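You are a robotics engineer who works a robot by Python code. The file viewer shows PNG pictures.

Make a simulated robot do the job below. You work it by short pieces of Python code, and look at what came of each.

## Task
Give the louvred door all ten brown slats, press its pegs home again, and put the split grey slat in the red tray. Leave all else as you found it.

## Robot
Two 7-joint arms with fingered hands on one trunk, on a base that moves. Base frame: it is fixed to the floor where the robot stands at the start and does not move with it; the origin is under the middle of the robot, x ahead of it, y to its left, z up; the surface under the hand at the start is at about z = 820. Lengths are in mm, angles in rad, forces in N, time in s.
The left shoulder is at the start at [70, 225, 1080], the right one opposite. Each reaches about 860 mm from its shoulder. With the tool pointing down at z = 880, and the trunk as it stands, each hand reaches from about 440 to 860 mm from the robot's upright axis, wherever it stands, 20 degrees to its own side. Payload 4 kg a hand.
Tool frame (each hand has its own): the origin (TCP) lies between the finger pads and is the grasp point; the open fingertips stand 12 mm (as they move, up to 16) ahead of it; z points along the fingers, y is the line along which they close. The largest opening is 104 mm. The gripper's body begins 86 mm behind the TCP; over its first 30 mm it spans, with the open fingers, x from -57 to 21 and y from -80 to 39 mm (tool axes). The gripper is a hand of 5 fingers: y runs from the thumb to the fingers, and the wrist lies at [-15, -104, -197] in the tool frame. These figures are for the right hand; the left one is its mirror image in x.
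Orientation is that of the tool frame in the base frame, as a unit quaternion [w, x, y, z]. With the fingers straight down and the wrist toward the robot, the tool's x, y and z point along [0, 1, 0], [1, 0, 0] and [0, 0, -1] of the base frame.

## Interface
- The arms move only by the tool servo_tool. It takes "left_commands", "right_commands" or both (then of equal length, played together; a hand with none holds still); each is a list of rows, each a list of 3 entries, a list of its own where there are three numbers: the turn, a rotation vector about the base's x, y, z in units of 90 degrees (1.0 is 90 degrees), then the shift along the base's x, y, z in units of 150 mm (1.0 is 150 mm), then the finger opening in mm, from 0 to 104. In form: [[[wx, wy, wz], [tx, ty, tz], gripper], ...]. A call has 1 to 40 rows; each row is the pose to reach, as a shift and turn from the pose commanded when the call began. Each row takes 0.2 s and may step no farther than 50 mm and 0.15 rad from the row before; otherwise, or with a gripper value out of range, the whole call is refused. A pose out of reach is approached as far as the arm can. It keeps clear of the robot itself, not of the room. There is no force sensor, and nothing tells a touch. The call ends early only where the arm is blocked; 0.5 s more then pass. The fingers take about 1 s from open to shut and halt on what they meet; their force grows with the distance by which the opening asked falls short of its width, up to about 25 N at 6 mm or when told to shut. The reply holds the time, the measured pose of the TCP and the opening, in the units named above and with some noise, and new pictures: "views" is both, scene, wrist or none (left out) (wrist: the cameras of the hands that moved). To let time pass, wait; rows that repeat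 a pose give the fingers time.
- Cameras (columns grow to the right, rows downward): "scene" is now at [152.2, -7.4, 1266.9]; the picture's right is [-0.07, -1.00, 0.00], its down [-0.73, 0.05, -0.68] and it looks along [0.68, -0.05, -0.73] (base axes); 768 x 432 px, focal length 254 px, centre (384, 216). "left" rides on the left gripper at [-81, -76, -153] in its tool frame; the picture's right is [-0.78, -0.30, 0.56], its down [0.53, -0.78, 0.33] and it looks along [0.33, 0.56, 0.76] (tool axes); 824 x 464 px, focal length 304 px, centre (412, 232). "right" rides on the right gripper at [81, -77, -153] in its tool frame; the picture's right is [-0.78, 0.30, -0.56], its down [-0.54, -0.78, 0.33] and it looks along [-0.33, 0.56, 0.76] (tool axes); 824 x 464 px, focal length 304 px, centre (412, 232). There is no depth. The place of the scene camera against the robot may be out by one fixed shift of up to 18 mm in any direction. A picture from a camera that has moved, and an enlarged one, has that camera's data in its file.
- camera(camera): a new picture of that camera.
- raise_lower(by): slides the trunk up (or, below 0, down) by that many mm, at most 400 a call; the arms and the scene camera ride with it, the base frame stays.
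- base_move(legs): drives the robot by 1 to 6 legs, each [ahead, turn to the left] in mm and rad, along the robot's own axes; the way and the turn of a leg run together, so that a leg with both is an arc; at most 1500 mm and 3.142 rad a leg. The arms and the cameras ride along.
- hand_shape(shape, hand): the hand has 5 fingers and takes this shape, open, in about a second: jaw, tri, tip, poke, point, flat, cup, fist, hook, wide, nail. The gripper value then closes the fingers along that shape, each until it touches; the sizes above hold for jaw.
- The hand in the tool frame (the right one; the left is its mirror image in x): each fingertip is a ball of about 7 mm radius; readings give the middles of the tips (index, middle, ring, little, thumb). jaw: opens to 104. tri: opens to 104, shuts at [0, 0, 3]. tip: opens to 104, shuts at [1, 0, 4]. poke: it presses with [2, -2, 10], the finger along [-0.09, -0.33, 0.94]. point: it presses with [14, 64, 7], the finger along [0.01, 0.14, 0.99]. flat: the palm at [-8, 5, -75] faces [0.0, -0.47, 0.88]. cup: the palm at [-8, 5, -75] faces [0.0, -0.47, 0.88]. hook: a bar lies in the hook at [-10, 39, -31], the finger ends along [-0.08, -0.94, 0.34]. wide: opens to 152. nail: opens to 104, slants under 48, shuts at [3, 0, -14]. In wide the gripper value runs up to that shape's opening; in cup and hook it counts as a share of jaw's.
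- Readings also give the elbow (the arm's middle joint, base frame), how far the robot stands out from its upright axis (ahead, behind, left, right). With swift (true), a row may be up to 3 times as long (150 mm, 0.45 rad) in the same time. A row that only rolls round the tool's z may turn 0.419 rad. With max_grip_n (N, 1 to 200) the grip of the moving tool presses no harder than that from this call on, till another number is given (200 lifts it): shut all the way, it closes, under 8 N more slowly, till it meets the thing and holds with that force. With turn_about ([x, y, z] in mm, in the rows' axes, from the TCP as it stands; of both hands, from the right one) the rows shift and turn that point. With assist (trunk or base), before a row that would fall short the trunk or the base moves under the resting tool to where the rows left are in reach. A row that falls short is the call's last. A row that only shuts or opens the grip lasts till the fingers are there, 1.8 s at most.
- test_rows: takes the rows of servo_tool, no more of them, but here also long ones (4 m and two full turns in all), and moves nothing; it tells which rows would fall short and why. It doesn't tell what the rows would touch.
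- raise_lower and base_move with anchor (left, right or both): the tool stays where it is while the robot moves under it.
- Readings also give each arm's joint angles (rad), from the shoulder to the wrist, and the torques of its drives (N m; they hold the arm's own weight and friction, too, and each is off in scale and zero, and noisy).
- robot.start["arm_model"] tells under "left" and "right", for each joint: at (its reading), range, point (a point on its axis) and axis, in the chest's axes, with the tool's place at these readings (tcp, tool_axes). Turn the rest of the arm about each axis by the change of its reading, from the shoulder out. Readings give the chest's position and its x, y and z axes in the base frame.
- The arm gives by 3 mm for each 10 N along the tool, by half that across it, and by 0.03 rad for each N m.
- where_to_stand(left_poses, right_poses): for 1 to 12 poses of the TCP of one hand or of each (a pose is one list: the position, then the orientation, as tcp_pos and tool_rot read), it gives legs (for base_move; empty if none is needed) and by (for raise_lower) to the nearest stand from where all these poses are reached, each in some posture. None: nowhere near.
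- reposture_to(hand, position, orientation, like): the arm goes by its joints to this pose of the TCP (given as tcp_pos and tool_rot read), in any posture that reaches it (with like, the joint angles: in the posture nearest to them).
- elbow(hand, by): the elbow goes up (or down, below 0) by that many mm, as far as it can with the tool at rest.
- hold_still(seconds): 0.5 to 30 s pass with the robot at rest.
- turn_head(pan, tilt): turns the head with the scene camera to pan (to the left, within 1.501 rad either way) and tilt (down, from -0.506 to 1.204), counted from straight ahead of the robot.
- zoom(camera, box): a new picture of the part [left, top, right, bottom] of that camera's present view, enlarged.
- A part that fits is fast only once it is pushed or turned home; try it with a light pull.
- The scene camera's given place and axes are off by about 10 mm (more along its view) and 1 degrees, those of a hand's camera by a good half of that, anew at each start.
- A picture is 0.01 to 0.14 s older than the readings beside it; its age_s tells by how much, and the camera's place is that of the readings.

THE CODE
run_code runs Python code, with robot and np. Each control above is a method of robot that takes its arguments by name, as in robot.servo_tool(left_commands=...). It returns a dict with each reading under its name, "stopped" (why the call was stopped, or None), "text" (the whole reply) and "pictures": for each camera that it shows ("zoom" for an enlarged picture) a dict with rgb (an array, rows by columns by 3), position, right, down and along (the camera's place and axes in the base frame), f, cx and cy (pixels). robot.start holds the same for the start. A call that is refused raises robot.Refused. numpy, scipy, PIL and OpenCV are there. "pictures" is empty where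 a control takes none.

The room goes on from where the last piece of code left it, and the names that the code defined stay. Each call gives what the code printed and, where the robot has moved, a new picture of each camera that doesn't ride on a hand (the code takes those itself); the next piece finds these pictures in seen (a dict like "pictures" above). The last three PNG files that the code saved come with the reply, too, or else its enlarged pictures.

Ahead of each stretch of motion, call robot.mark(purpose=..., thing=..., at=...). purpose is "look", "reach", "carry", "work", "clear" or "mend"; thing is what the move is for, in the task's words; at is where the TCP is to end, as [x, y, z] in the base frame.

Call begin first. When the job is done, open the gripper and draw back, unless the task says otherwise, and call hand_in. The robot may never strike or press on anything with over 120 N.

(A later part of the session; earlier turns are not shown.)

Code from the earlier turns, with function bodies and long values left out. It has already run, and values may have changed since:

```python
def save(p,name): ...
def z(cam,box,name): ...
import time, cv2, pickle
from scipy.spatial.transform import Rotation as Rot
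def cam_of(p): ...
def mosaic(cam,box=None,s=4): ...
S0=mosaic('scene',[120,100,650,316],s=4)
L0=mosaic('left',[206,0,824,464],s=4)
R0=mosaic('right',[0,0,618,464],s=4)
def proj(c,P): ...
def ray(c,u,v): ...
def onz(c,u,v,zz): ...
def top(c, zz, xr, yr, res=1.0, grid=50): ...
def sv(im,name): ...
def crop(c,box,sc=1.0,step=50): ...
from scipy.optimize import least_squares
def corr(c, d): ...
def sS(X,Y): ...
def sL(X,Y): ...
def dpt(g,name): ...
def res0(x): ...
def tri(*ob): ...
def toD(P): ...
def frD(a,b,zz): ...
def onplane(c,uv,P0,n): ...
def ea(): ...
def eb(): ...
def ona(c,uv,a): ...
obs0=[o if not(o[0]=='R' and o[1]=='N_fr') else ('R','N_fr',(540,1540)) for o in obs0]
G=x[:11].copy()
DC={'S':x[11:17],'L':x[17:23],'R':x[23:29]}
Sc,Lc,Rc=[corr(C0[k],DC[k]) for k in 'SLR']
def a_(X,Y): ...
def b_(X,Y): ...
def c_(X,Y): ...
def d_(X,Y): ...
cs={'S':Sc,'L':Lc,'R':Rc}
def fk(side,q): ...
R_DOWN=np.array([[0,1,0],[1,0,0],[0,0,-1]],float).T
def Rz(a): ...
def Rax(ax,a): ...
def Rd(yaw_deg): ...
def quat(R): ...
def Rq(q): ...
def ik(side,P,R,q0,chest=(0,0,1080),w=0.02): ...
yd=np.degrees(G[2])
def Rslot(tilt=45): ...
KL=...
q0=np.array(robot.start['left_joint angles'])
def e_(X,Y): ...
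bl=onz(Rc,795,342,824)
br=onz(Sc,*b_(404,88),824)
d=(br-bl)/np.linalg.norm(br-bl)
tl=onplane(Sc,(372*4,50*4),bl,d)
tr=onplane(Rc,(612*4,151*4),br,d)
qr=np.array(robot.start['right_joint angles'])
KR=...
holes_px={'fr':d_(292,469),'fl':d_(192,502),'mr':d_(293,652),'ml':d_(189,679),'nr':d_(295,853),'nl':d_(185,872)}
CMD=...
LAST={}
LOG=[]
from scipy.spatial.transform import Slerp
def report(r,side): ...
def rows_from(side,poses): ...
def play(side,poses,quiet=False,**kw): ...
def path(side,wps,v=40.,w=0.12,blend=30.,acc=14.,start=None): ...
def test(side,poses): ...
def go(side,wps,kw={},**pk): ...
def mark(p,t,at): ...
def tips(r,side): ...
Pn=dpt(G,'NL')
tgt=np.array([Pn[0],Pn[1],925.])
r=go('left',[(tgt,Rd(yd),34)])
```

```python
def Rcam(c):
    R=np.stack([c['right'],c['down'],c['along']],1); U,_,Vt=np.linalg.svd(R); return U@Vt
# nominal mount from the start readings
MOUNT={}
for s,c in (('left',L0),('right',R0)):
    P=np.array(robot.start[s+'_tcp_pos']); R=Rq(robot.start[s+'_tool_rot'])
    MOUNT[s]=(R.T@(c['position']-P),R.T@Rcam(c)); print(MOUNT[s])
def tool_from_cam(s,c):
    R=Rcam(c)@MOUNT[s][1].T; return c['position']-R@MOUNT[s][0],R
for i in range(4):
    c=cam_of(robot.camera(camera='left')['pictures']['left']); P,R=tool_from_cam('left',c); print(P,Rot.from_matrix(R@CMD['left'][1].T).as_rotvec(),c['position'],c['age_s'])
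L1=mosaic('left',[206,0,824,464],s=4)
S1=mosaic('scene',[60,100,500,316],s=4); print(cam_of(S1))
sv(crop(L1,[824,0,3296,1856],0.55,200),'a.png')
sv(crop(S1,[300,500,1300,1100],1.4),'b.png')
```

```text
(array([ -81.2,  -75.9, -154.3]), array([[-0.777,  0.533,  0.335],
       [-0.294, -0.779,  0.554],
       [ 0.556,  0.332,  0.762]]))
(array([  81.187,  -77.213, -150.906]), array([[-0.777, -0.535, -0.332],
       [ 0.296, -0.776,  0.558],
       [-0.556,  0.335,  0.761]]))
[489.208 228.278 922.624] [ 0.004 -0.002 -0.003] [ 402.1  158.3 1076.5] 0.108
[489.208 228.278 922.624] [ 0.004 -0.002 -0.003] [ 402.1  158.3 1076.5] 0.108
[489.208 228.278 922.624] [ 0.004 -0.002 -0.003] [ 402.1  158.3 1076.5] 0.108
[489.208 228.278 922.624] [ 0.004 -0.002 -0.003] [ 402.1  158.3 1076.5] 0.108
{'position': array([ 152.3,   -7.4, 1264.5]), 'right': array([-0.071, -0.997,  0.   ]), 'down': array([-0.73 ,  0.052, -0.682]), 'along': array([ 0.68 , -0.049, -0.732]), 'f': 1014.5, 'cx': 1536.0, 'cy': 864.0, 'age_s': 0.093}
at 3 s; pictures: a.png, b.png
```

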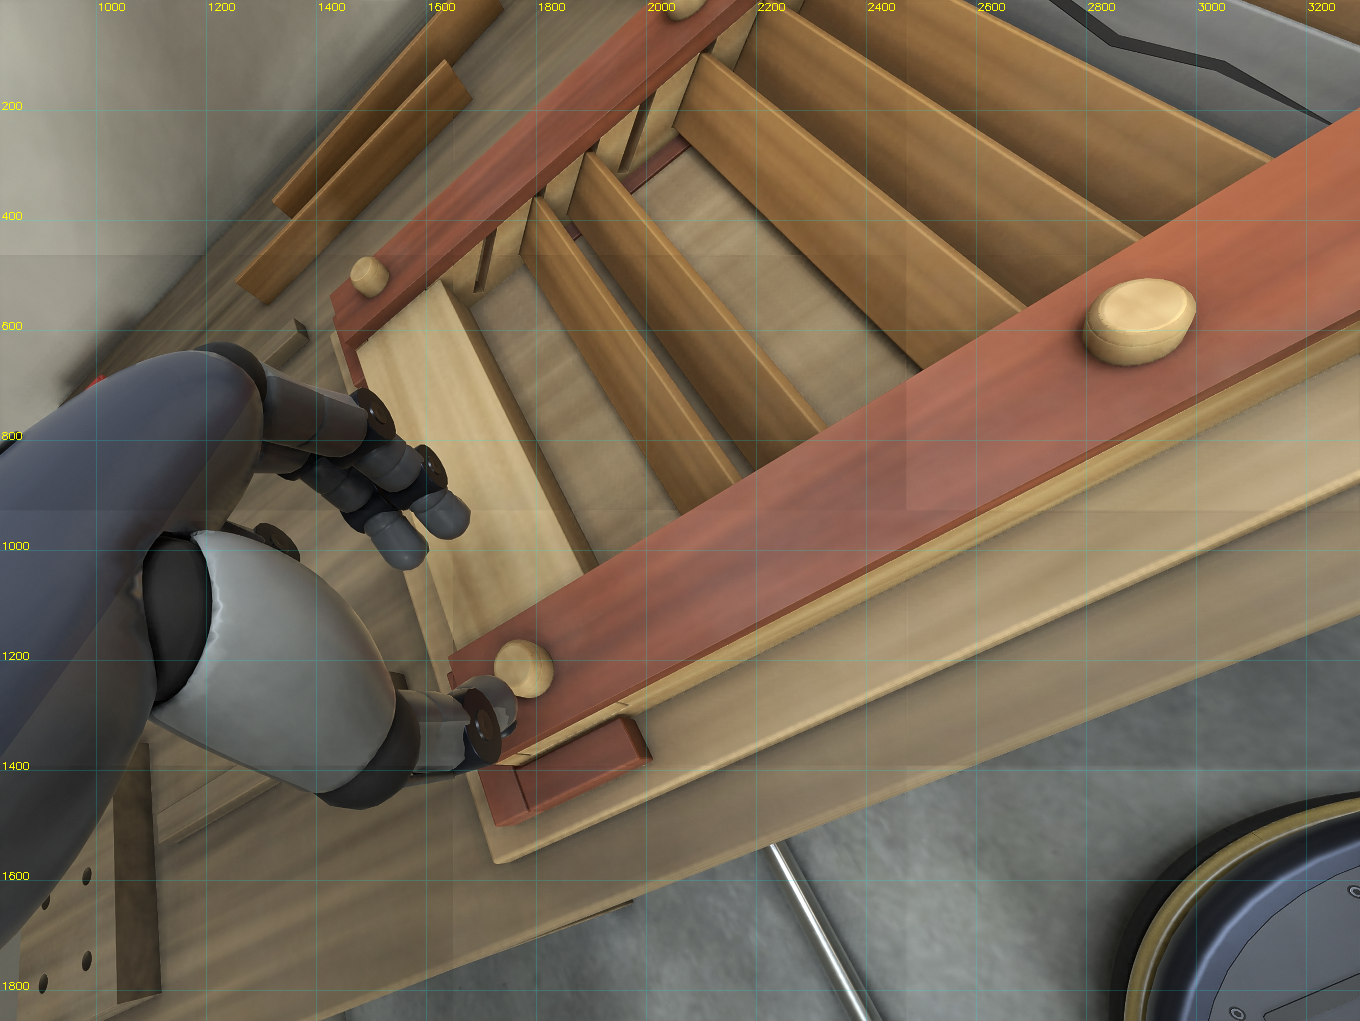

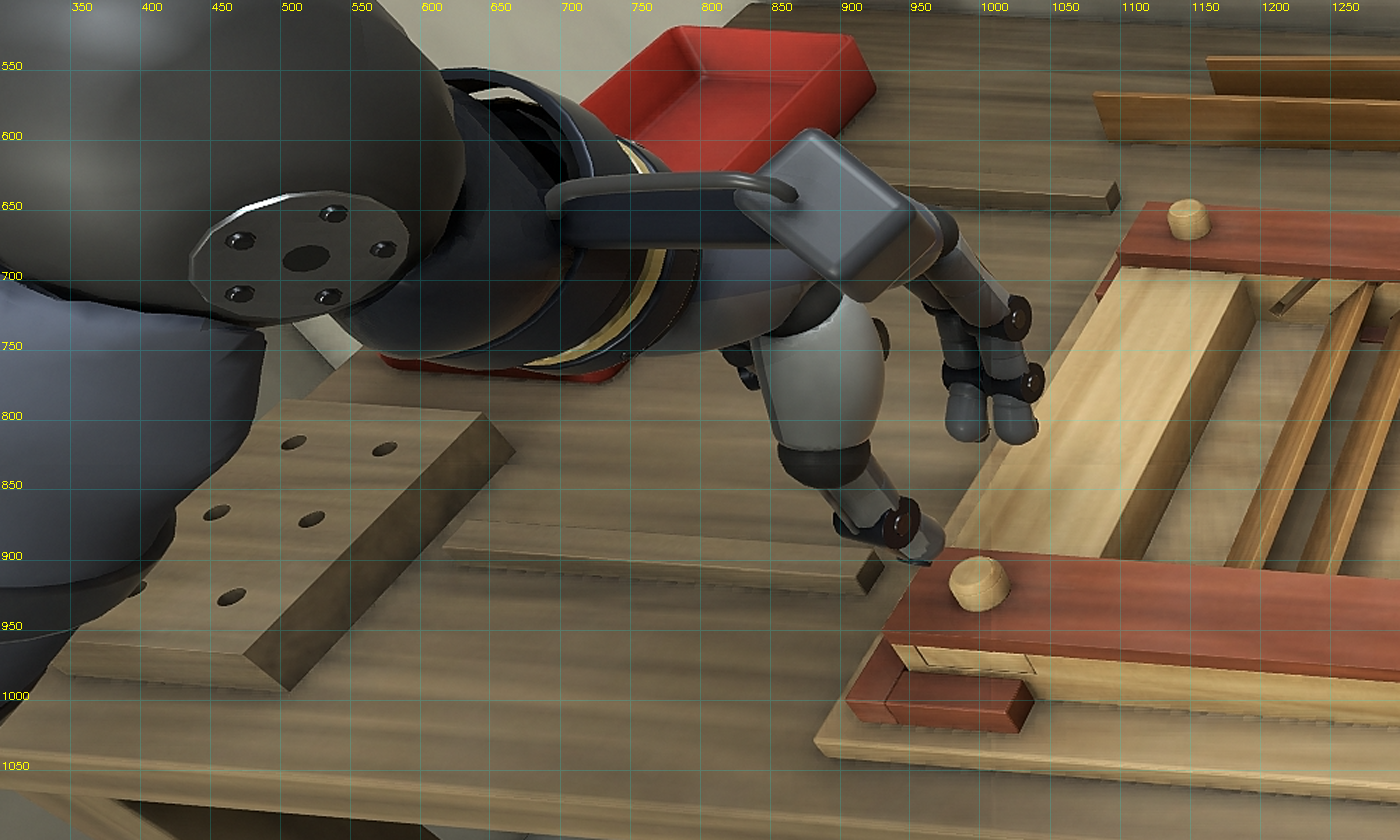

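```python
def draw(c,box,sc,lines=(),pts=(),step=0):
    im=crop(c,box,sc,step).copy(); o=np.array([max(int(box[0]),0),max(int(box[1]),0)])
    for ln in lines:
        uv=((proj(c,np.array(ln))-o)*sc-0.5)*16
        cv2.polylines(im,[uv.astype(np.int32)],False,(0,255,0),1,cv2.LINE_AA,4)
    for p in pts:
        u,v=(proj(c,p)-o)*sc-0.5; cv2.drawMarker(im,(int(round(u)),int(round(v))),(0,255,255),cv2.MARKER_CROSS,9,1)
    return im
def circ(P,r,n=40,R=np.eye(3)):
    t=np.linspace(0,2*np.pi,n); return np.asarray(P)+np.stack([r*np.cos(t),r*np.sin(t),0*t],1)@R.T
def patch(c,P,half=70,sc=3,**k):
    u,v=proj(c,P); return draw(c,[u-half,v-half,u+half,v+half],sc,**k)
def tile(ims,n):
    h=max(i.shape[0] for i in ims); w=max(i.shape[1] for i in ims); m=(len(ims)+n-1)//n
    o=np.zeros((m*(h+4),n*(w+4),3),np.uint8)
    for k,i in enumerate(ims): o[(k//n)*(h+4):(k//n)*(h+4)+i.shape[0],(k%n)*(w+4):(k%n)*(w+4)+i.shape[1]]=i
    return o
L1c=corr(L1,DC['L']); S1c=corr(S1,DC['S'])
strips=[[dpt(G,s+k) for k in('_fl','_fr','_nr','_nl','_fl')] for s in 'FN']
ln=strips+[circ(dpt(G,k),7.3) for k in('NL','NM','FL')]
tp=tips(LAST,'left')
ims=[patch(L1c,dpt(G,'NL'),110,2,lines=ln,pts=tp,step=50),patch(L1c,dpt(G,'NM'),110,2,lines=ln,step=50),patch(L1c,dpt(G,'FL'),110,2,lines=ln,step=50),
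     patch(L1c,tp[0],110,2,pts=tp,step=50),patch(S1c,tp[0]*.5+tp[4]*.5,110,2,lines=ln,pts=tp,step=50),patch(L1c,dpt(G,'N_nl'),110,2,lines=ln,pts=tp,step=50)]
sv(tile(ims,3),'a.png')
```

```text
at 3 s; pictures: a.png
```

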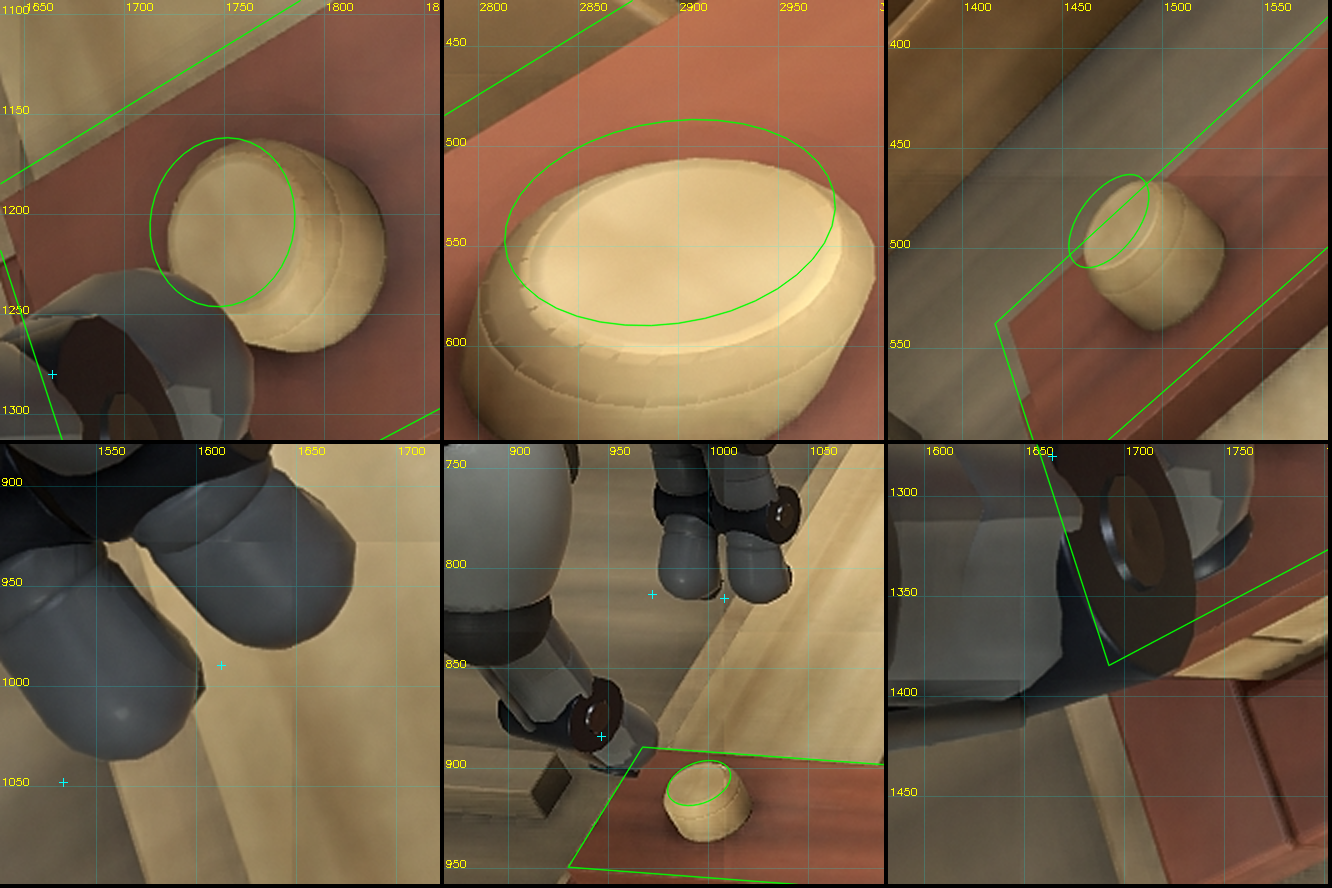

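```python
tl0=tips(robot.start,'left'); tr0=tips(robot.start,'right')
SF=robot.start['pictures']['scene']
ims=[patch(L0,tl0[0],110,2,pts=tl0,step=50),patch(L0,tl0[4],110,2,pts=tl0,step=50),patch(S0,tl0[1]*.5+tl0[4]*.5,110,2,pts=tl0,step=50),
     patch(R0,tr0[0],110,2,pts=tr0,step=50),patch(R0,tr0[4],110,2,pts=tr0,step=50),patch(S0,tr0[1]*.5+tr0[4]*.5,110,2,pts=tr0,step=50)]
sv(tile(ims,3),'a.png')
```

```text
at 3 s; pictures: a.png
```

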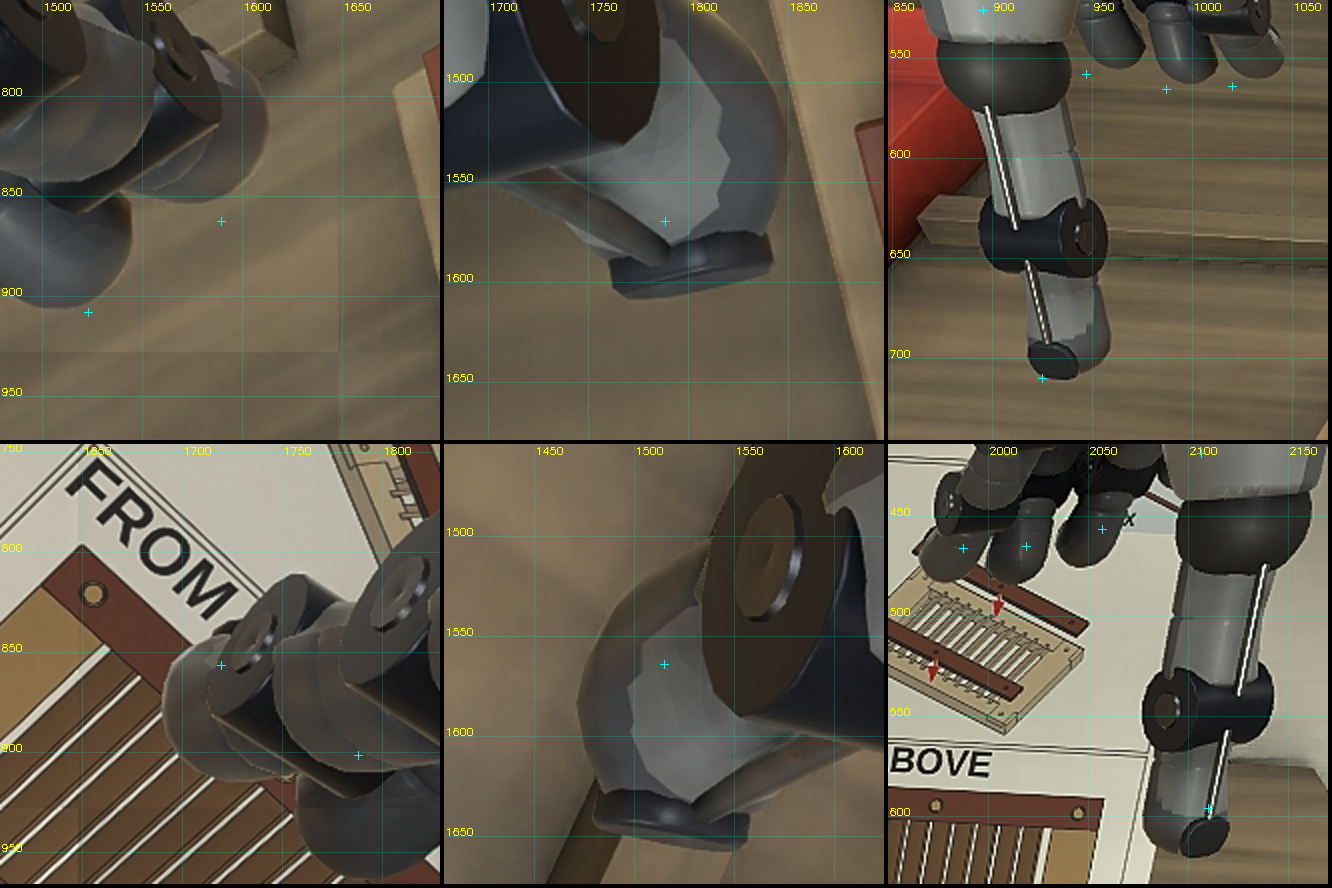

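```python
def tips_cmd(side,n=6):
    out=[]
    for k in range(n):
        d=np.array([1,1,1])*(k/n)
        r=robot.test_rows(**{side+'_commands':[[[0,0,0],[float(v) for v in d/150],CMD[side][2]]]})
        key=[q for q in r if 'fingertips' in q][0]; out.append(np.array(r[key])-d)
    return np.mean(out,0)
T=tips_cmd('left'); print((T-CMD['left'][0])@CMD['left'][1])
r=robot.hold_still(seconds=0.5); LAST.update(r); report(r,'left'); print(r['left_fingertips'])
c=cam_of(robot.camera(camera='left')['pictures']['left']); P,R=tool_from_cam('left',c); print(P,Rot.from_matrix(R@CMD['left'][1].T).as_rotvec(),c['position'],c['age_s'])
print(cam_of(robot.camera(camera='scene')['pictures']['scene']))
print(cam_of(robot.camera(camera='right')['pictures']['right']), r['right_tcp_pos'])
```

```text
[[ -7.796  25.226   3.417]
 [  9.222  25.311   2.417]
 [ 25.163  -6.776 -56.583]
 [ 36.122  -7.842 -63.583]
 [ -0.725 -21.753   1.417]]
t=3.1 left pos [489.5 230.1 924.6] err [ 2.9 -0.6 -0.4] roterr [ 0.003 -0.     0.002] gap 34.5 stopped None
   q [0.876, 0.899, -0.559, 2.215, 0.956, -1.71, 0.74] chest [0.2, -0.5, 1077.7]
[[-8.9, 23.5, 4.2], [8.9, 24.0, 4.3], [23.8, -7.1, -55.2], [36.4, -8.5, -61.0], [0.1, -23.5, 2.0]]
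[489.368 228.303 922.955] [ 0.004 -0.001 -0.002] [ 402.4  158.3 1076.9] 0.084
{'position': array([ 152.2,   -7.4, 1264.5]), 'right': array([-0.071, -0.997,  0.   ]), 'down': array([-0.73 ,  0.052, -0.682]), 'along': array([ 0.68 , -0.049, -0.732]), 'f': 253.6, 'cx': 384.0, 'cy': 216.0, 'age_s': 0.103}
{'position': array([ 473.5, -182.2, 1194.3]), 'right': array([ 0.297, -0.776,  0.556]), 'down': array([-0.776, -0.536, -0.333]), 'along': array([ 0.556, -0.333, -0.761]), 'f': 304.1, 'cx': 412.0, 'cy': 232.0, 'age_s': 0.109} [550.4, -263.6, 1043.4]
at 3 s; pictures: scene
```

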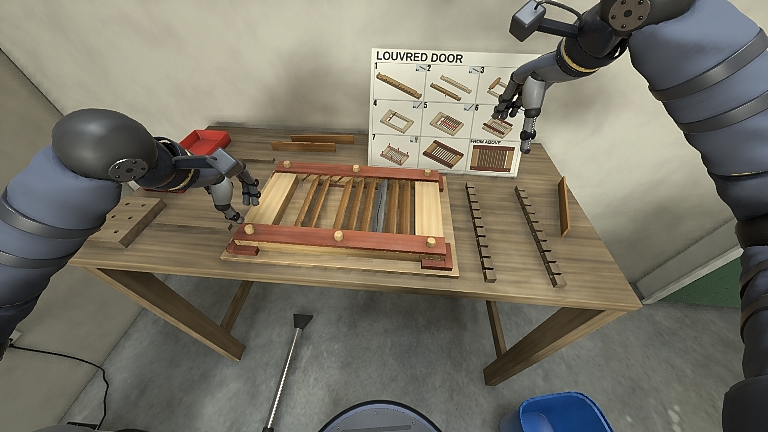

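```python
from scipy.ndimage import map_coordinates
print('board',[toD(onz(Sc,*uv,836)) for uv in (sS(32,604),sS(1365,711),sS(1294,153))], toD(onz(Lc,*sL(40,657),836)))
print('block',[toD(onz(S1c,300+X/1.4,500+Y/1.4,844.8)) for X,Y in ((482,412),(243,654),(332,402))])
print('rest1',[toD(onz(Sc,*a_(X,Y),832)) for X,Y in ((625,582),(606,609))],'rest2',[toD(onz(Sc,*a_(X,Y),832)) for X,Y in ((550,195),(536,208))])
print('cornerblk',[toD(onz(Sc,*sS(X,Y),850)) for X,Y in ((65,566),(224,575),(244,545),(1330,659),(1154,647),(1316,524),(1279,218))])
M=dict(x0=G[0],y0=G[1]+4,yaw=G[2],zt=G[3],L=G[4]/2,W=G[5]/2,w=G[6],pb=G[7],pa=G[8],zp=G[9],
 zr=862.,rb=152.,ro=208.7,zs=863.,sb0=123.5,sp=28.8,ts=8.,
 bL=232.,bW=152.,zb=836.,
 kz=844.8,ka0=-143.,ka1=-14.,kb0=454.3,kb1=542.,ha=-78.3,hb=497.9,hpa=40.,hpb=39.6,hr=4.5,
 rz=832.,r1a=-70.4,r2a=189.7,rw=7.3,rb0=280.,rb1=435.,r2b0=262.)
def FD(m,P):
    P=np.asarray(P,float); c,s=np.cos(m['yaw']),np.sin(m['yaw'])
    return np.stack([m['x0']+P[...,0]*c-P[...,1]*s,m['y0']+P[...,0]*s+P[...,1]*c,P[...,2]],-1)
def TD(m,P):
    P=np.asarray(P,float); c,s=np.cos(m['yaw']),np.sin(m['yaw']); dx,dy=P[...,0]-m['x0'],P[...,1]-m['y0']
    return np.stack([c*dx+s*dy,-s*dx+c*dy,P[...,2]],-1)
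def seg(p,q,n):
    t=np.linspace(0.04,0.96,n)[:,None]; p=np.array(p,float); q=np.array(q,float)
    P=p+(q-p)*t; return P,np.tile((q-p)/np.linalg.norm(q-p),(n,1))
def cir(p,r,n):
    t=np.linspace(0,2*np.pi,n,endpoint=False); return np.array(p,float)+np.stack([r*np.cos(t),r*np.sin(t),0*t],1),np.stack([-np.sin(t),np.cos(t),0*t],1)
def rect(a0,a1,b0,b1,zz,na,nb,name,E):
    E[name+'_n']=seg((a0,b0,zz),(a0,b1,zz),nb); E[name+'_f']=seg((a1,b0,zz),(a1,b1,zz),nb)
    E[name+'_r']=seg((a0,b0,zz),(a1,b0,zz),na); E[name+'_l']=seg((a0,b1,zz),(a1,b1,zz),na)
PEG={'NL':(-1,1),'NM':(-1,0),'NR':(-1,-1),'FL':(1,1),'FM':(1,0),'FR':(1,-1)}
HOLE={'fr':(1,-1),'fl':(1,1),'mr':(0,-1),'ml':(0,1),'nr':(-1,-1),'nl':(-1,1)}
def pegD(m,k,zz): return np.array([PEG[k][0]*m['pa'],PEG[k][1]*m['pb'],zz])
def holeD(m,k,zz): return np.array([m['ha']+HOLE[k][0]*m['hpa'],m['hb']+HOLE[k][1]*m['hpb']/2,zz])
def edges(m):
    E={}; ai=m['W']-m['w']
    rect(ai,m['W'],-m['L'],m['L'],m['zt'],10,50,'stripF',E); rect(-m['W'],-ai,-m['L'],m['L'],m['zt'],10,50,'stripN',E)
    rect(ai,m['W'],-m['L'],m['L'],m['zt']-m['ts'],10,50,'stileF',E); rect(-m['W'],-ai,-m['L'],m['L'],m['zt']-m['ts'],10,50,'stileN',E)
    for s,n in((1,'L'),(-1,'R')):
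        E['rail'+n+'_i']=seg((-ai+8,s*m['rb'],m['zr']),(ai,s*m['rb'],m['zr']),25); E['rail'+n+'_o']=seg((-ai+8,s*m['ro'],m['zr']),(ai,s*m['ro'],m['zr']),25)
    rect(m['ka0'],m['ka1'],m['kb0'],m['kb1'],m['kz'],20,14,'blk',E)
    for k in HOLE: E['hole_'+k]=cir(holeD(m,k,m['kz']),m['hr'],12)
    return E
def grad_search(c,uv,nn,R):
    if 'fl' not in c: c['fl']=[cv2.GaussianBlur(np.log(c['rgb'][...,k].astype(np.float32)+12),(0,0),1.2) for k in range(3)]
    tt=np.stack([-nn[:,1],nn[:,0]],1); s=np.arange(-R-1,R+1.01,0.5); ta=np.array([-3,-1.5,0,1.5,3.])
    X=uv[:,None,None,:]+nn[:,None,None,:]*s[None,:,None,None]+tt[:,None,None,:]*ta[None,None,:,None]-0.5
    I=np.stack([map_coordinates(c['fl'][k],[X[...,1],X[...,0]],order=1,mode='nearest').mean(2) for k in range(3)],-1)
    g=np.linalg.norm(I[:,4:]-I[:,:-4],axis=-1); s=s[2:-2]
    j=(g*np.exp(-0.5*(s/(R*1.0))**2)).argmax(1); i=np.arange(len(j)); j=np.clip(j,1,len(s)-2)
    for _ in range(3): j=np.clip(j+(g[i,j+1]>g[i,j])*1-(g[i,j-1]>g[i,j])*1,1,len(s)-2)
    den=g[i,j-1]-2*g[i,j]+g[i,j+1]; d=np.where(den<-1e-9,0.5*(g[i,j-1]-g[i,j+1])/np.minimum(den,-1e-9),0)
    return s[j]+0.5*np.clip(d,-1,1),g[i,j]
def woodmask(c,uv):
    H,W=c['rgb'].shape[:2]; ok=(uv[:,0]>8)&(uv[:,0]<W-8)&(uv[:,1]>8)&(uv[:,1]<H-8)
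    if 'box' in c: b=c['box']; ok&=(uv[:,0]>b[0])&(uv[:,0]<b[2])&(uv[:,1]>b[1])&(uv[:,1]<b[3])
    u=np.clip(uv[:,0].astype(int),5,W-6); v=np.clip(uv[:,1].astype(int),5,H-6)
    px=np.mean([c['rgb'][v+dv,u+du].astype(float) for du in(-4,0,4) for dv in(-4,0,4)],0)
    return ok&(px[:,0]>1.17*px[:,2]+2)
def match(c,E,names,R,tf,gmin=0.05):
    out=[]
    for n in names:
        P,T=E[n]; Pw=tf(P); uv=proj(c,Pw); t=proj(c,tf(P+0.5*T))-uv; t/=np.linalg.norm(t,axis=1)[:,None]+1e-9
        nn=np.stack([-t[:,1],t[:,0]],1); ok=woodmask(c,uv)&((Pw-c['position'])@c['along']>30)
        if ok.sum()<3: continue
        idx=np.where(ok)[0]; d,g=grad_search(c,uv[idx],nn[idx],R); k=g>gmin
        if k.sum()>=3: out.append((n,idx[k],uv[idx[k]]+nn[idx[k]]*d[k,None],nn[idx[k]]))
    return out
def eres(c,E,mt,tf): 
    return np.concatenate([((proj(c,tf(E[n][0][idx]))-q)*nn).sum(1) for n,idx,q,nn in mt]) if mt else np.zeros(0)
def show(c,E,mt,tf,box,sc):
    im=draw(c,box,sc,lines=[tf(E[n][0]) for n,_,_,_ in mt]); o=np.array([max(box[0],0),max(box[1],0)])
    for n,idx,q,nn in mt:
        e=((proj(c,tf(E[n][0][idx]))-q)*nn).sum(1)
        for p,ee in zip(q,e): cv2.circle(im,tuple(int(v) for v in (p-o)*sc),2,(0,0,255) if abs(ee)<1.5 else (255,0,255),-1)
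    return im
```

```text
board [array([-154.427,  237.107,  836.   ]), array([-154.78 , -237.444,  836.   ]), array([ 150.938, -238.379,  836.   ])] [151.566 236.778 836.   ]
block [array([-12.848, 456.006, 844.8  ]), array([-142.544,  455.703,  844.8  ]), array([-13.051, 523.552, 844.8  ])]
rest1 [array([-62.459, 262.754, 832.   ]), array([-76.861, 263.311, 832.   ])] rest2 [array([197.21 , 435.714, 832.   ]), array([184.957, 436.734, 832.   ])]
cornerblk [array([-146.325,  222.629,  850.   ]), array([-144.916,  165.052,  850.   ]), array([-131.706,  163.436,  850.   ]), array([-143.985, -223.676,  850.   ]), array([-144.675, -163.656,  850.   ]), array([ -86.526, -224.248,  850.   ]), array([  85.089, -223.583,  850.   ])]
at 3 s; pictures: none, as the robot has not moved
```

```python
MN={'left':(np.array([-81.,-76.,-153.]),MOUNT['left'][1]),'right':(np.array([81.,-77.,-153.]),MOUNT['right'][1])}
def toolcam(side,d,s=4):
    t,R=MN[side]; c=dict(position=t,right=R[:,0],down=R[:,1],along=R[:,2],f=304.1*s,cx=412.*s,cy=232.*s); return corr(c,d)
def mpt(m,n):
    if n in PEG: return pegD(m,n,m['zp'])
    W,w,L=m['W'],m['w'],m['L']; a={'F_f':W,'F_n':W-w,'N_f':-W+w,'N_n':-W}[n[:3]]
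    return np.array([a,L if n[3]=='l' else -L,m['zt']])
E0=edges(M)
strE=[k for k in E0 if k.startswith('strip')]; railE=[k for k in E0 if k.startswith('rail')]; holeE=[k for k in E0 if k.startswith('hole')]
S0['box']=[480,400,2600,1264]; S1['box']=[240,400,2000,1264]; L0['box']=[824,0,3296,1856]; L1['box']=[824,0,3296,1856]; R0['box']=[0,0,2472,1856]
PICS={'S0':dict(c=S0,k='S',d=DC['S'].copy(),e=strE+railE+['blk_f','blk_r','hole_fr'],p=[(n,uv) for k,n,uv in obs0 if k=='S']),
'S1':dict(c=S1,k='S',d=DC['S'].copy(),e=strE+railE+['blk_f','blk_r','blk_n']+holeE[:5],p=[('NL',(997,908.5))]),
'L0':dict(c=L0,k='left',d=DC['L'].copy(),e=strE+railE[:2]+['blk_f','blk_r']+holeE,p=[(n,uv) for k,n,uv in obs0 if k=='L']),
'L1':dict(c=L1,k='left',d=DC['L'].copy(),e=strE+railE[:2],p=[('NL',(1756.5,1209)),('NM',(2902.5,554.5)),('FL',(1480.5,487.5)),('F_fl',(1423,540))]),
'R0':dict(c=R0,k='right',d=DC['R'].copy(),e=strE+railE[2:],p=[(n,uv) for k,n,uv in obs0 if k=='R'])}
TIPOBS=[('left',[-5.8,58.4,3.2],(1581.5,822)),('left',[0.3,-59.2,1.5],(1796,1539)),('left',[-8.2,25.8,4.2],(1643,944.5)),('left',[9.1,25.5,3.8],(1564,1002)),
        ('right',[5.9,58.2,3.0],(1723,880)),('right',[0.3,-59.2,1.5],(1517,1590))]
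STIP=[('S0',tl0[0],(1030,546)),('S0',tl0[1],(997,548)),('S0',tl0[4],(938,687)),('S0',tr0[0],(1980,470)),('S0',tr0[1],(2015,469)),('S0',tr0[4],(2099,597))]
MD={'S':DC['S'].copy(),'left':DC['L'].copy(),'right':DC['R'].copy()}
def BA(free,names,Rs=(10,5,3),verbose=True,extra=None):
    for R in Rs:
        E=edges(M)
        mts={n:match(corr(PICS[n]['c'],PICS[n]['d']),E,PICS[n]['e'],R,lambda P:FD(M,P)) if R else [] for n in names}
        def unpack(x):
            m=dict(M); m.update(zip(free,x[:len(free)])); y=x[len(free):].reshape(-1,6)
            return m,dict(zip(('S','left','right'),y[:3])),dict(zip(names,y[3:]))
        def f(x):
            m,md,ds=unpack(x); E=edges(m); r=[]; tf=lambda P:FD(m,P)
            for n in names:
                p=PICS[n]; c=corr(p['c'],ds[n])
                e=eres(c,E,mts[n],tf); r.append(np.sign(e)*np.sqrt(np.log1p((e/1.0)**2))*0.4)
                for nm,uv in p.get('p',[]): r.append((proj(c,tf(mpt(m,nm) if isinstance(nm,str) else nm(m)))-uv)/1.5)
                dd=ds[n]-md[p['k']]; r.append(np.r_[dd[:3]/1.2,dd[3:]/0.002])
            for s,t,uv in TIPOBS: r.append((proj(toolcam(s,md[s]),t)-uv)/8)
            for n,t,uv in STIP:
                if n in ds: r.append((proj(corr(PICS[n]['c'],ds[n]),t)-uv)/5)
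            r.append(np.r_[md['S'][:3]/10,md['S'][3:]/0.012])
            for k in('left','right'): r.append(np.r_[md[k][:3]/3.5,md[k][3:]/0.007])
            r.append((x[:len(free)]-x0[:len(free)])/30)
            if extra: r.append(extra(m))
            return np.concatenate(r)
        x0=np.r_[[M[k] for k in free],np.concatenate([MD[k] for k in('S','left','right')]+[PICS[n]['d'] for n in names])]
        s=least_squares(f,x0,x_scale='jac',max_nfev=25); m,md,ds=unpack(s.x); M.update(m); MD.update(md)
        for n in names: PICS[n]['d']=ds[n]; PICS[n]['mt']=mts[n]
    if verbose:
        sd=np.sqrt(np.diag(np.linalg.inv(s.jac.T@s.jac)))
        print(' '.join('%s=%.*f(%.1f)'%(k,4 if k=='yaw' else 1,M[k],sd[i]) for i,k in enumerate(free)))
        for k in MD: print(k,MD[k])
        E=edges(M)
        for n in names:
            e=eres(corr(PICS[n]['c'],PICS[n]['d']),E,mts[n],lambda P:FD(M,P)); print(n,PICS[n]['d']-MD[PICS[n]['k']],len(e),'med %.2f'%np.median(abs(e)) if len(e) else '')
FREE=['x0','y0','yaw','zt','L','W','w','pb','pa','zp','zr','rb','ro','kz','ka0','ka1','kb0','ha','hb','hpa','hpb','hr']
M['y0']=G[1]
PICS['L0']['p']+=[((lambda m,k=k:holeD(m,k,m['kz'])),uv) for k,uv in holes_px.items()]
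PICS['S1']['p']+=[((lambda m,k=k:holeD(m,k,m['kz'])),(300+X/1.4,500+Y/1.4)) for k,(X,Y) in {'fr':(384,449),'fl':(293,443),'mr':(311,519),'ml':(217,513),'nr':(231,597)}.items()]
t=time.time(); BA(FREE,list(PICS),Rs=(0,6,3)); print(time.time()-t)
for s,tt,uv in TIPOBS: print(s,proj(toolcam(s,MD[s]),tt)-uv)
for n,tt,uv in STIP: print(proj(corr(PICS[n]['c'],PICS[n]['d']),tt)-uv,end=' ')
def pc(n): return corr(PICS[n]['c'],PICS[n]['d'])
sv(show(pc('L1'),edges(M),PICS['L1']['mt'],lambda P:FD(M,P),[1300,0,3296,1500],0.6),'a.png')
```

```text
x0=569.1(1.3) y0=42.1(0.7) yaw=-0.1428(0.0) zt=865.5(1.8) L=211.0(0.9) W=130.6(0.6) w=40.2(0.2) pb=181.5(0.8) pa=110.5(0.5) zp=878.1(1.8) zr=856.9(1.9) rb=152.9(0.7) ro=210.9(1.0) kz=841.4(2.0) ka0=-145.7(0.9) ka1=-15.0(0.4) kb0=457.4(2.3) ha=-80.3(0.4) hb=502.7(2.5) hpa=40.2(0.2) hpb=40.2(0.4) hr=4.2(0.1)
S [ 1.367  4.908 -9.568 -0.003  0.001 -0.016]
left [ 1.59   5.299  4.847 -0.01  -0.003  0.008]
right [-1.128 -5.988 -2.331 -0.009 -0.001 -0.002]
S0 [ 0.047 -0.027 -0.022 -0.     0.    -0.   ] 381 med 0.16
S1 [-0.027  0.098 -0.115 -0.    -0.    -0.   ] 443 med 0.13
L0 [ 0.687 -0.516  0.598  0.     0.     0.002] 305 med 0.15
L1 [ 0.193  0.556 -0.567 -0.001 -0.    -0.001] 161 med 0.18
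R0 [ 0.167 -0.856 -0.347 -0.001  0.    -0.   ] 155 med 0.15
15.12416672706604
left [-2.749 -8.191]
left [-7.503 -6.732]
left [ 4.974 11.161]
left [2.486 9.553]
right [-3.851  1.53 ]
right [ 1.014 -0.219]
[0.696 1.97 ] [1.363 0.607] [-0.941  1.368] [ 2.444 -2.605] [-1.234 -1.962] [-1.101 -0.979]
at 3 s; pictures: a.png
```

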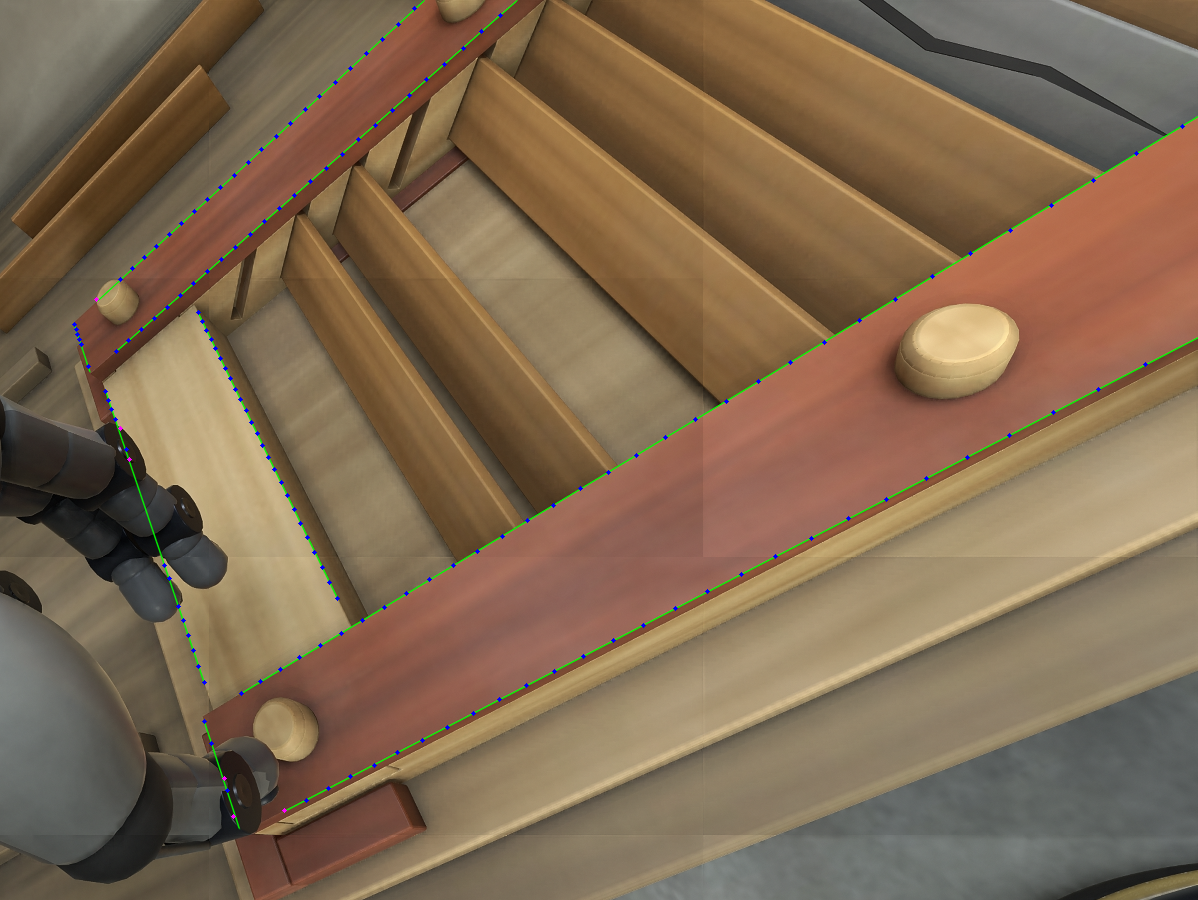

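```python
def tool_of(side,c):
    tc=toolcam(side,MD[side]); R=Rcam(c)@Rcam(tc).T
    return c['position']-R@tc['position'],R
Pt,Rt=tool_of('left',pc('L1')); print(Pt-CMD['left'][0],Rot.from_matrix(Rt@CMD['left'][1].T).as_rotvec())
yd=np.degrees(M['yaw'])
NP=[0]
def look(side,enames,box=None,s=4,Rs=(22,10,4,3),quiet=False,d0=None):
    c=mosaic(side,box,s) if box else mosaic(side,None,s)
    if box: c['box']=[v*s for v in box]
    k='S' if side=='scene' else side
    d=MD[k].copy() if d0 is None else d0.copy(); E=edges(M); tf=lambda P:FD(M,P); dp=d.copy()
    for R in Rs:
        mt=match(corr(c,d),E,enames,R,tf); sg=max(R/4,1)
        def f(x):
            e=eres(corr(c,x),E,mt,tf)/sg; return np.r_[np.sign(e)*np.sqrt(np.log1p(e**2))*0.5,(x-dp)[:3]/1.5,(x-dp)[3:]/0.003]
        d=least_squares(f,d,x_scale=[1,1,1,.002,.002,.002]).x
    NP[0]+=1; n='%s%d'%(side[0],NP[0]); PICS[n]=dict(c=c,k=k,d=d,e=list(enames),mt=mt)
    e=eres(corr(c,d),E,mt,tf)
    if not quiet: print(n,'d-md',d-MD[k],'n',len(e),'inl',(abs(e)<1).sum(),'med %.2f'%np.median(abs(e)))
    if side!='scene':
        Pt,Rt=tool_of(side,corr(c,d)); PICS[n]['tool']=(Pt,Rt); PICS[n]['cmd']=(CMD[side][0].copy(),CMD[side][1].copy())
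        if not quiet: print('   tool',Pt,'-cmd',Pt-CMD[side][0],Rot.from_matrix(Rt@CMD[side][1].T).as_rotvec())
    return n
GP=np.array([0.1,1.2,0.])
def Rpeg(yaw,tilt=4): return Rd(yaw)@Rax([1,0,0],np.radians(-tilt))
Rg=Rpeg(yd); print(Rg@np.array([0,-15,2.]),Rg@np.array([0,15,4.]))
Pg=FD(M,pegD(M,'NL',877.5))-Rg@GP*[1,1,0]; off=Pt-CMD['left'][0]; print(Pg,off)
tg=Pg-off*[1,1,0]+[0,0,1.0]
r=go('left',[(tg+[0,0,18],Rg,30),(tg,Rg,30,8)],v=25,blend=10); print(r['left_fingertips'])
n=look('left',strE+railE[:2],[206,0,824,464])
c=pc(n); Pt,Rt=PICS[n]['tool']; tp=np.array(r['left_fingertips'])@Rt.T+Pt; print(TD(M,tp[[0,1,4]])-pegD(M,'NL',0))
z('scene',[200,190,300,270],'b.png')
sv(patch(c,FD(M,pegD(M,'NL',872)),220,2,pts=tp,lines=[circ(FD(M,pegD(M,'NL',M['zp'])),7.3)]),'a.png')
```

```text
[ 1.793 -2.467 -0.964] [ 0.004 -0.001 -0.001]
[-14.673   2.109  -3.041] [15.087 -2.168 -2.944]
[484.356 237.481 877.5  ] [ 1.793 -2.467 -0.964]
t=4.5 left pos [483.2 240.6 879. ] err [0.6 0.7 0.5] roterr [0.001 0.    0.001] gap 29.2 stopped None
   q [0.66, 1.005, -0.532, 2.288, 0.836, -1.497, 0.752] chest [0.1, -0.5, 1077.7]
[[-8.6, 22.7, 4.1], [9.0, 21.3, 3.8], [25.0, -7.2, -55.2], [35.1, -8.0, -61.5], [1.4, -22.6, 2.8]]
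l1 d-md [ 0.302 -0.538 -0.102 -0.     0.001 -0.001] n 145 inl 142 med 0.14
   tool [482.852 239.641 878.404] -cmd [ 0.289 -0.308 -0.096] [ 0.002 -0.001 -0.001]
[[ 19.932  -6.793 875.903]
 [ 18.53   10.808 876.134]
 [-25.338   3.252 874.017]]
b.png (432, 768, 3) {'position': array([ 152.1,   -7.3, 1264.5]), 'right': array([-0.071, -0.997,  0.   ]), 'down': array([-0.73 ,  0.052, -0.682]), 'along': array([ 0.68 , -0.049, -0.732]), 'f': 1369.6, 'cx': 1107.6, 'cy': 140.4, 'age_s': 0.101}
at 5 s; pictures: scene, b.png, a.png
```

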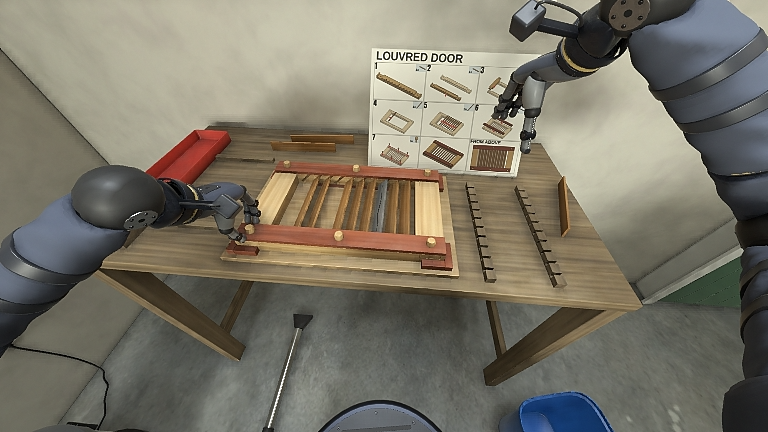

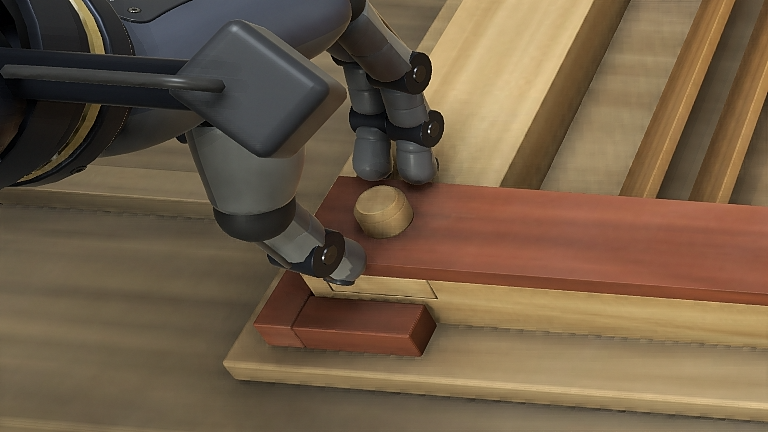

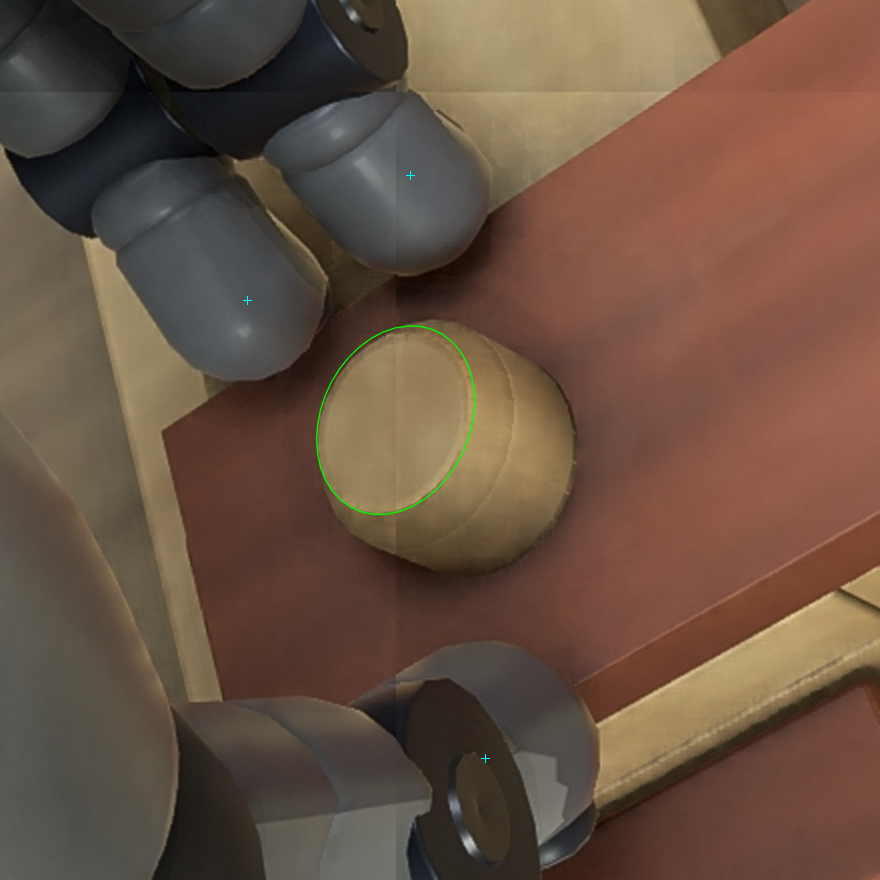

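```python
Rg=Rpeg(yd,2)
Pg=FD(M,pegD(M,'NL',877.0))-Rg@GP*[1,1,0]
r=play('left',[(Pg,Rg,26),(Pg,Rg,8),(Pg,Rg,8)]); print(r['left_fingertips'],r['left_joint torques'])
mark('work','near left peg',Pg+[0,0,50])
r=play('left',[(Pg+[0,0,dz],Rg,8) for dz in (2,4,7,10,13)]); print(r['left_fingertips'],r['left_joint torques'])
n=look('left',strE+railE[:2],[206,0,824,464])
c=pc(n); Pt,Rt=PICS[n]['tool']; tp=np.array(r['left_fingertips'])@Rt.T+Pt
p=z('scene',[200,190,300,270],'b.png')
sv(patch(c,FD(M,pegD(M,'NL',876)),220,2,pts=tp),'a.png')
```

```text
t=5.6 left pos [484.9 238.2 878.5] err [0.5 0.7 1.5] roterr [0.001 0.002 0.003] gap 24.1 stopped None
   q [0.698, 0.974, -0.552, 2.258, 0.859, -1.543, 0.742] chest [0.1, 0.8, 1078.6]
[[-8.7, 14.4, 2.9], [9.1, 19.2, 3.3], [25.2, -5.6, -58.7], [36.2, -7.7, -64.0], [0.0, -17.1, 1.3]] [9.96, 5.76, 4.58, 0.82, -0.58, 0.79, 0.05]
t=7.1 left pos [485.8 238.  891.6] err [1.4 0.5 1.6] roterr [ 0.001 -0.001  0.001] gap 15.5 stopped None
   q [0.73, 0.969, -0.539, 2.258, 0.885, -1.573, 0.74] chest [1.0, -0.5, 1078.6]
[[-8.0, 11.0, 3.2], [9.2, 13.9, 2.8], [25.0, -5.9, -59.0], [35.9, -7.1, -65.4], [-0.4, -9.0, 0.5]] [10.38, 5.78, 5.11, 1.21, -0.47, 0.6, 0.06]
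l2 d-md [ 0.886  0.56  -0.58   0.     0.002 -0.003] n 145 inl 115 med 0.48
   tool [483.922 237.072 890.454] -cmd [-0.431 -0.409  0.454] [-0.004 -0.001  0.001]
b.png (432, 768, 3) {'position': array([ 152.2,   -7.4, 1264.5]), 'right': array([-0.072, -0.997,  0.   ]), 'down': array([-0.73 ,  0.052, -0.682]), 'along': array([ 0.68 , -0.049, -0.732]), 'f': 1369.6, 'cx': 1107.6, 'cy': 140.4, 'age_s': 0.103}
at 7 s; pictures: scene, b.png, a.png
```

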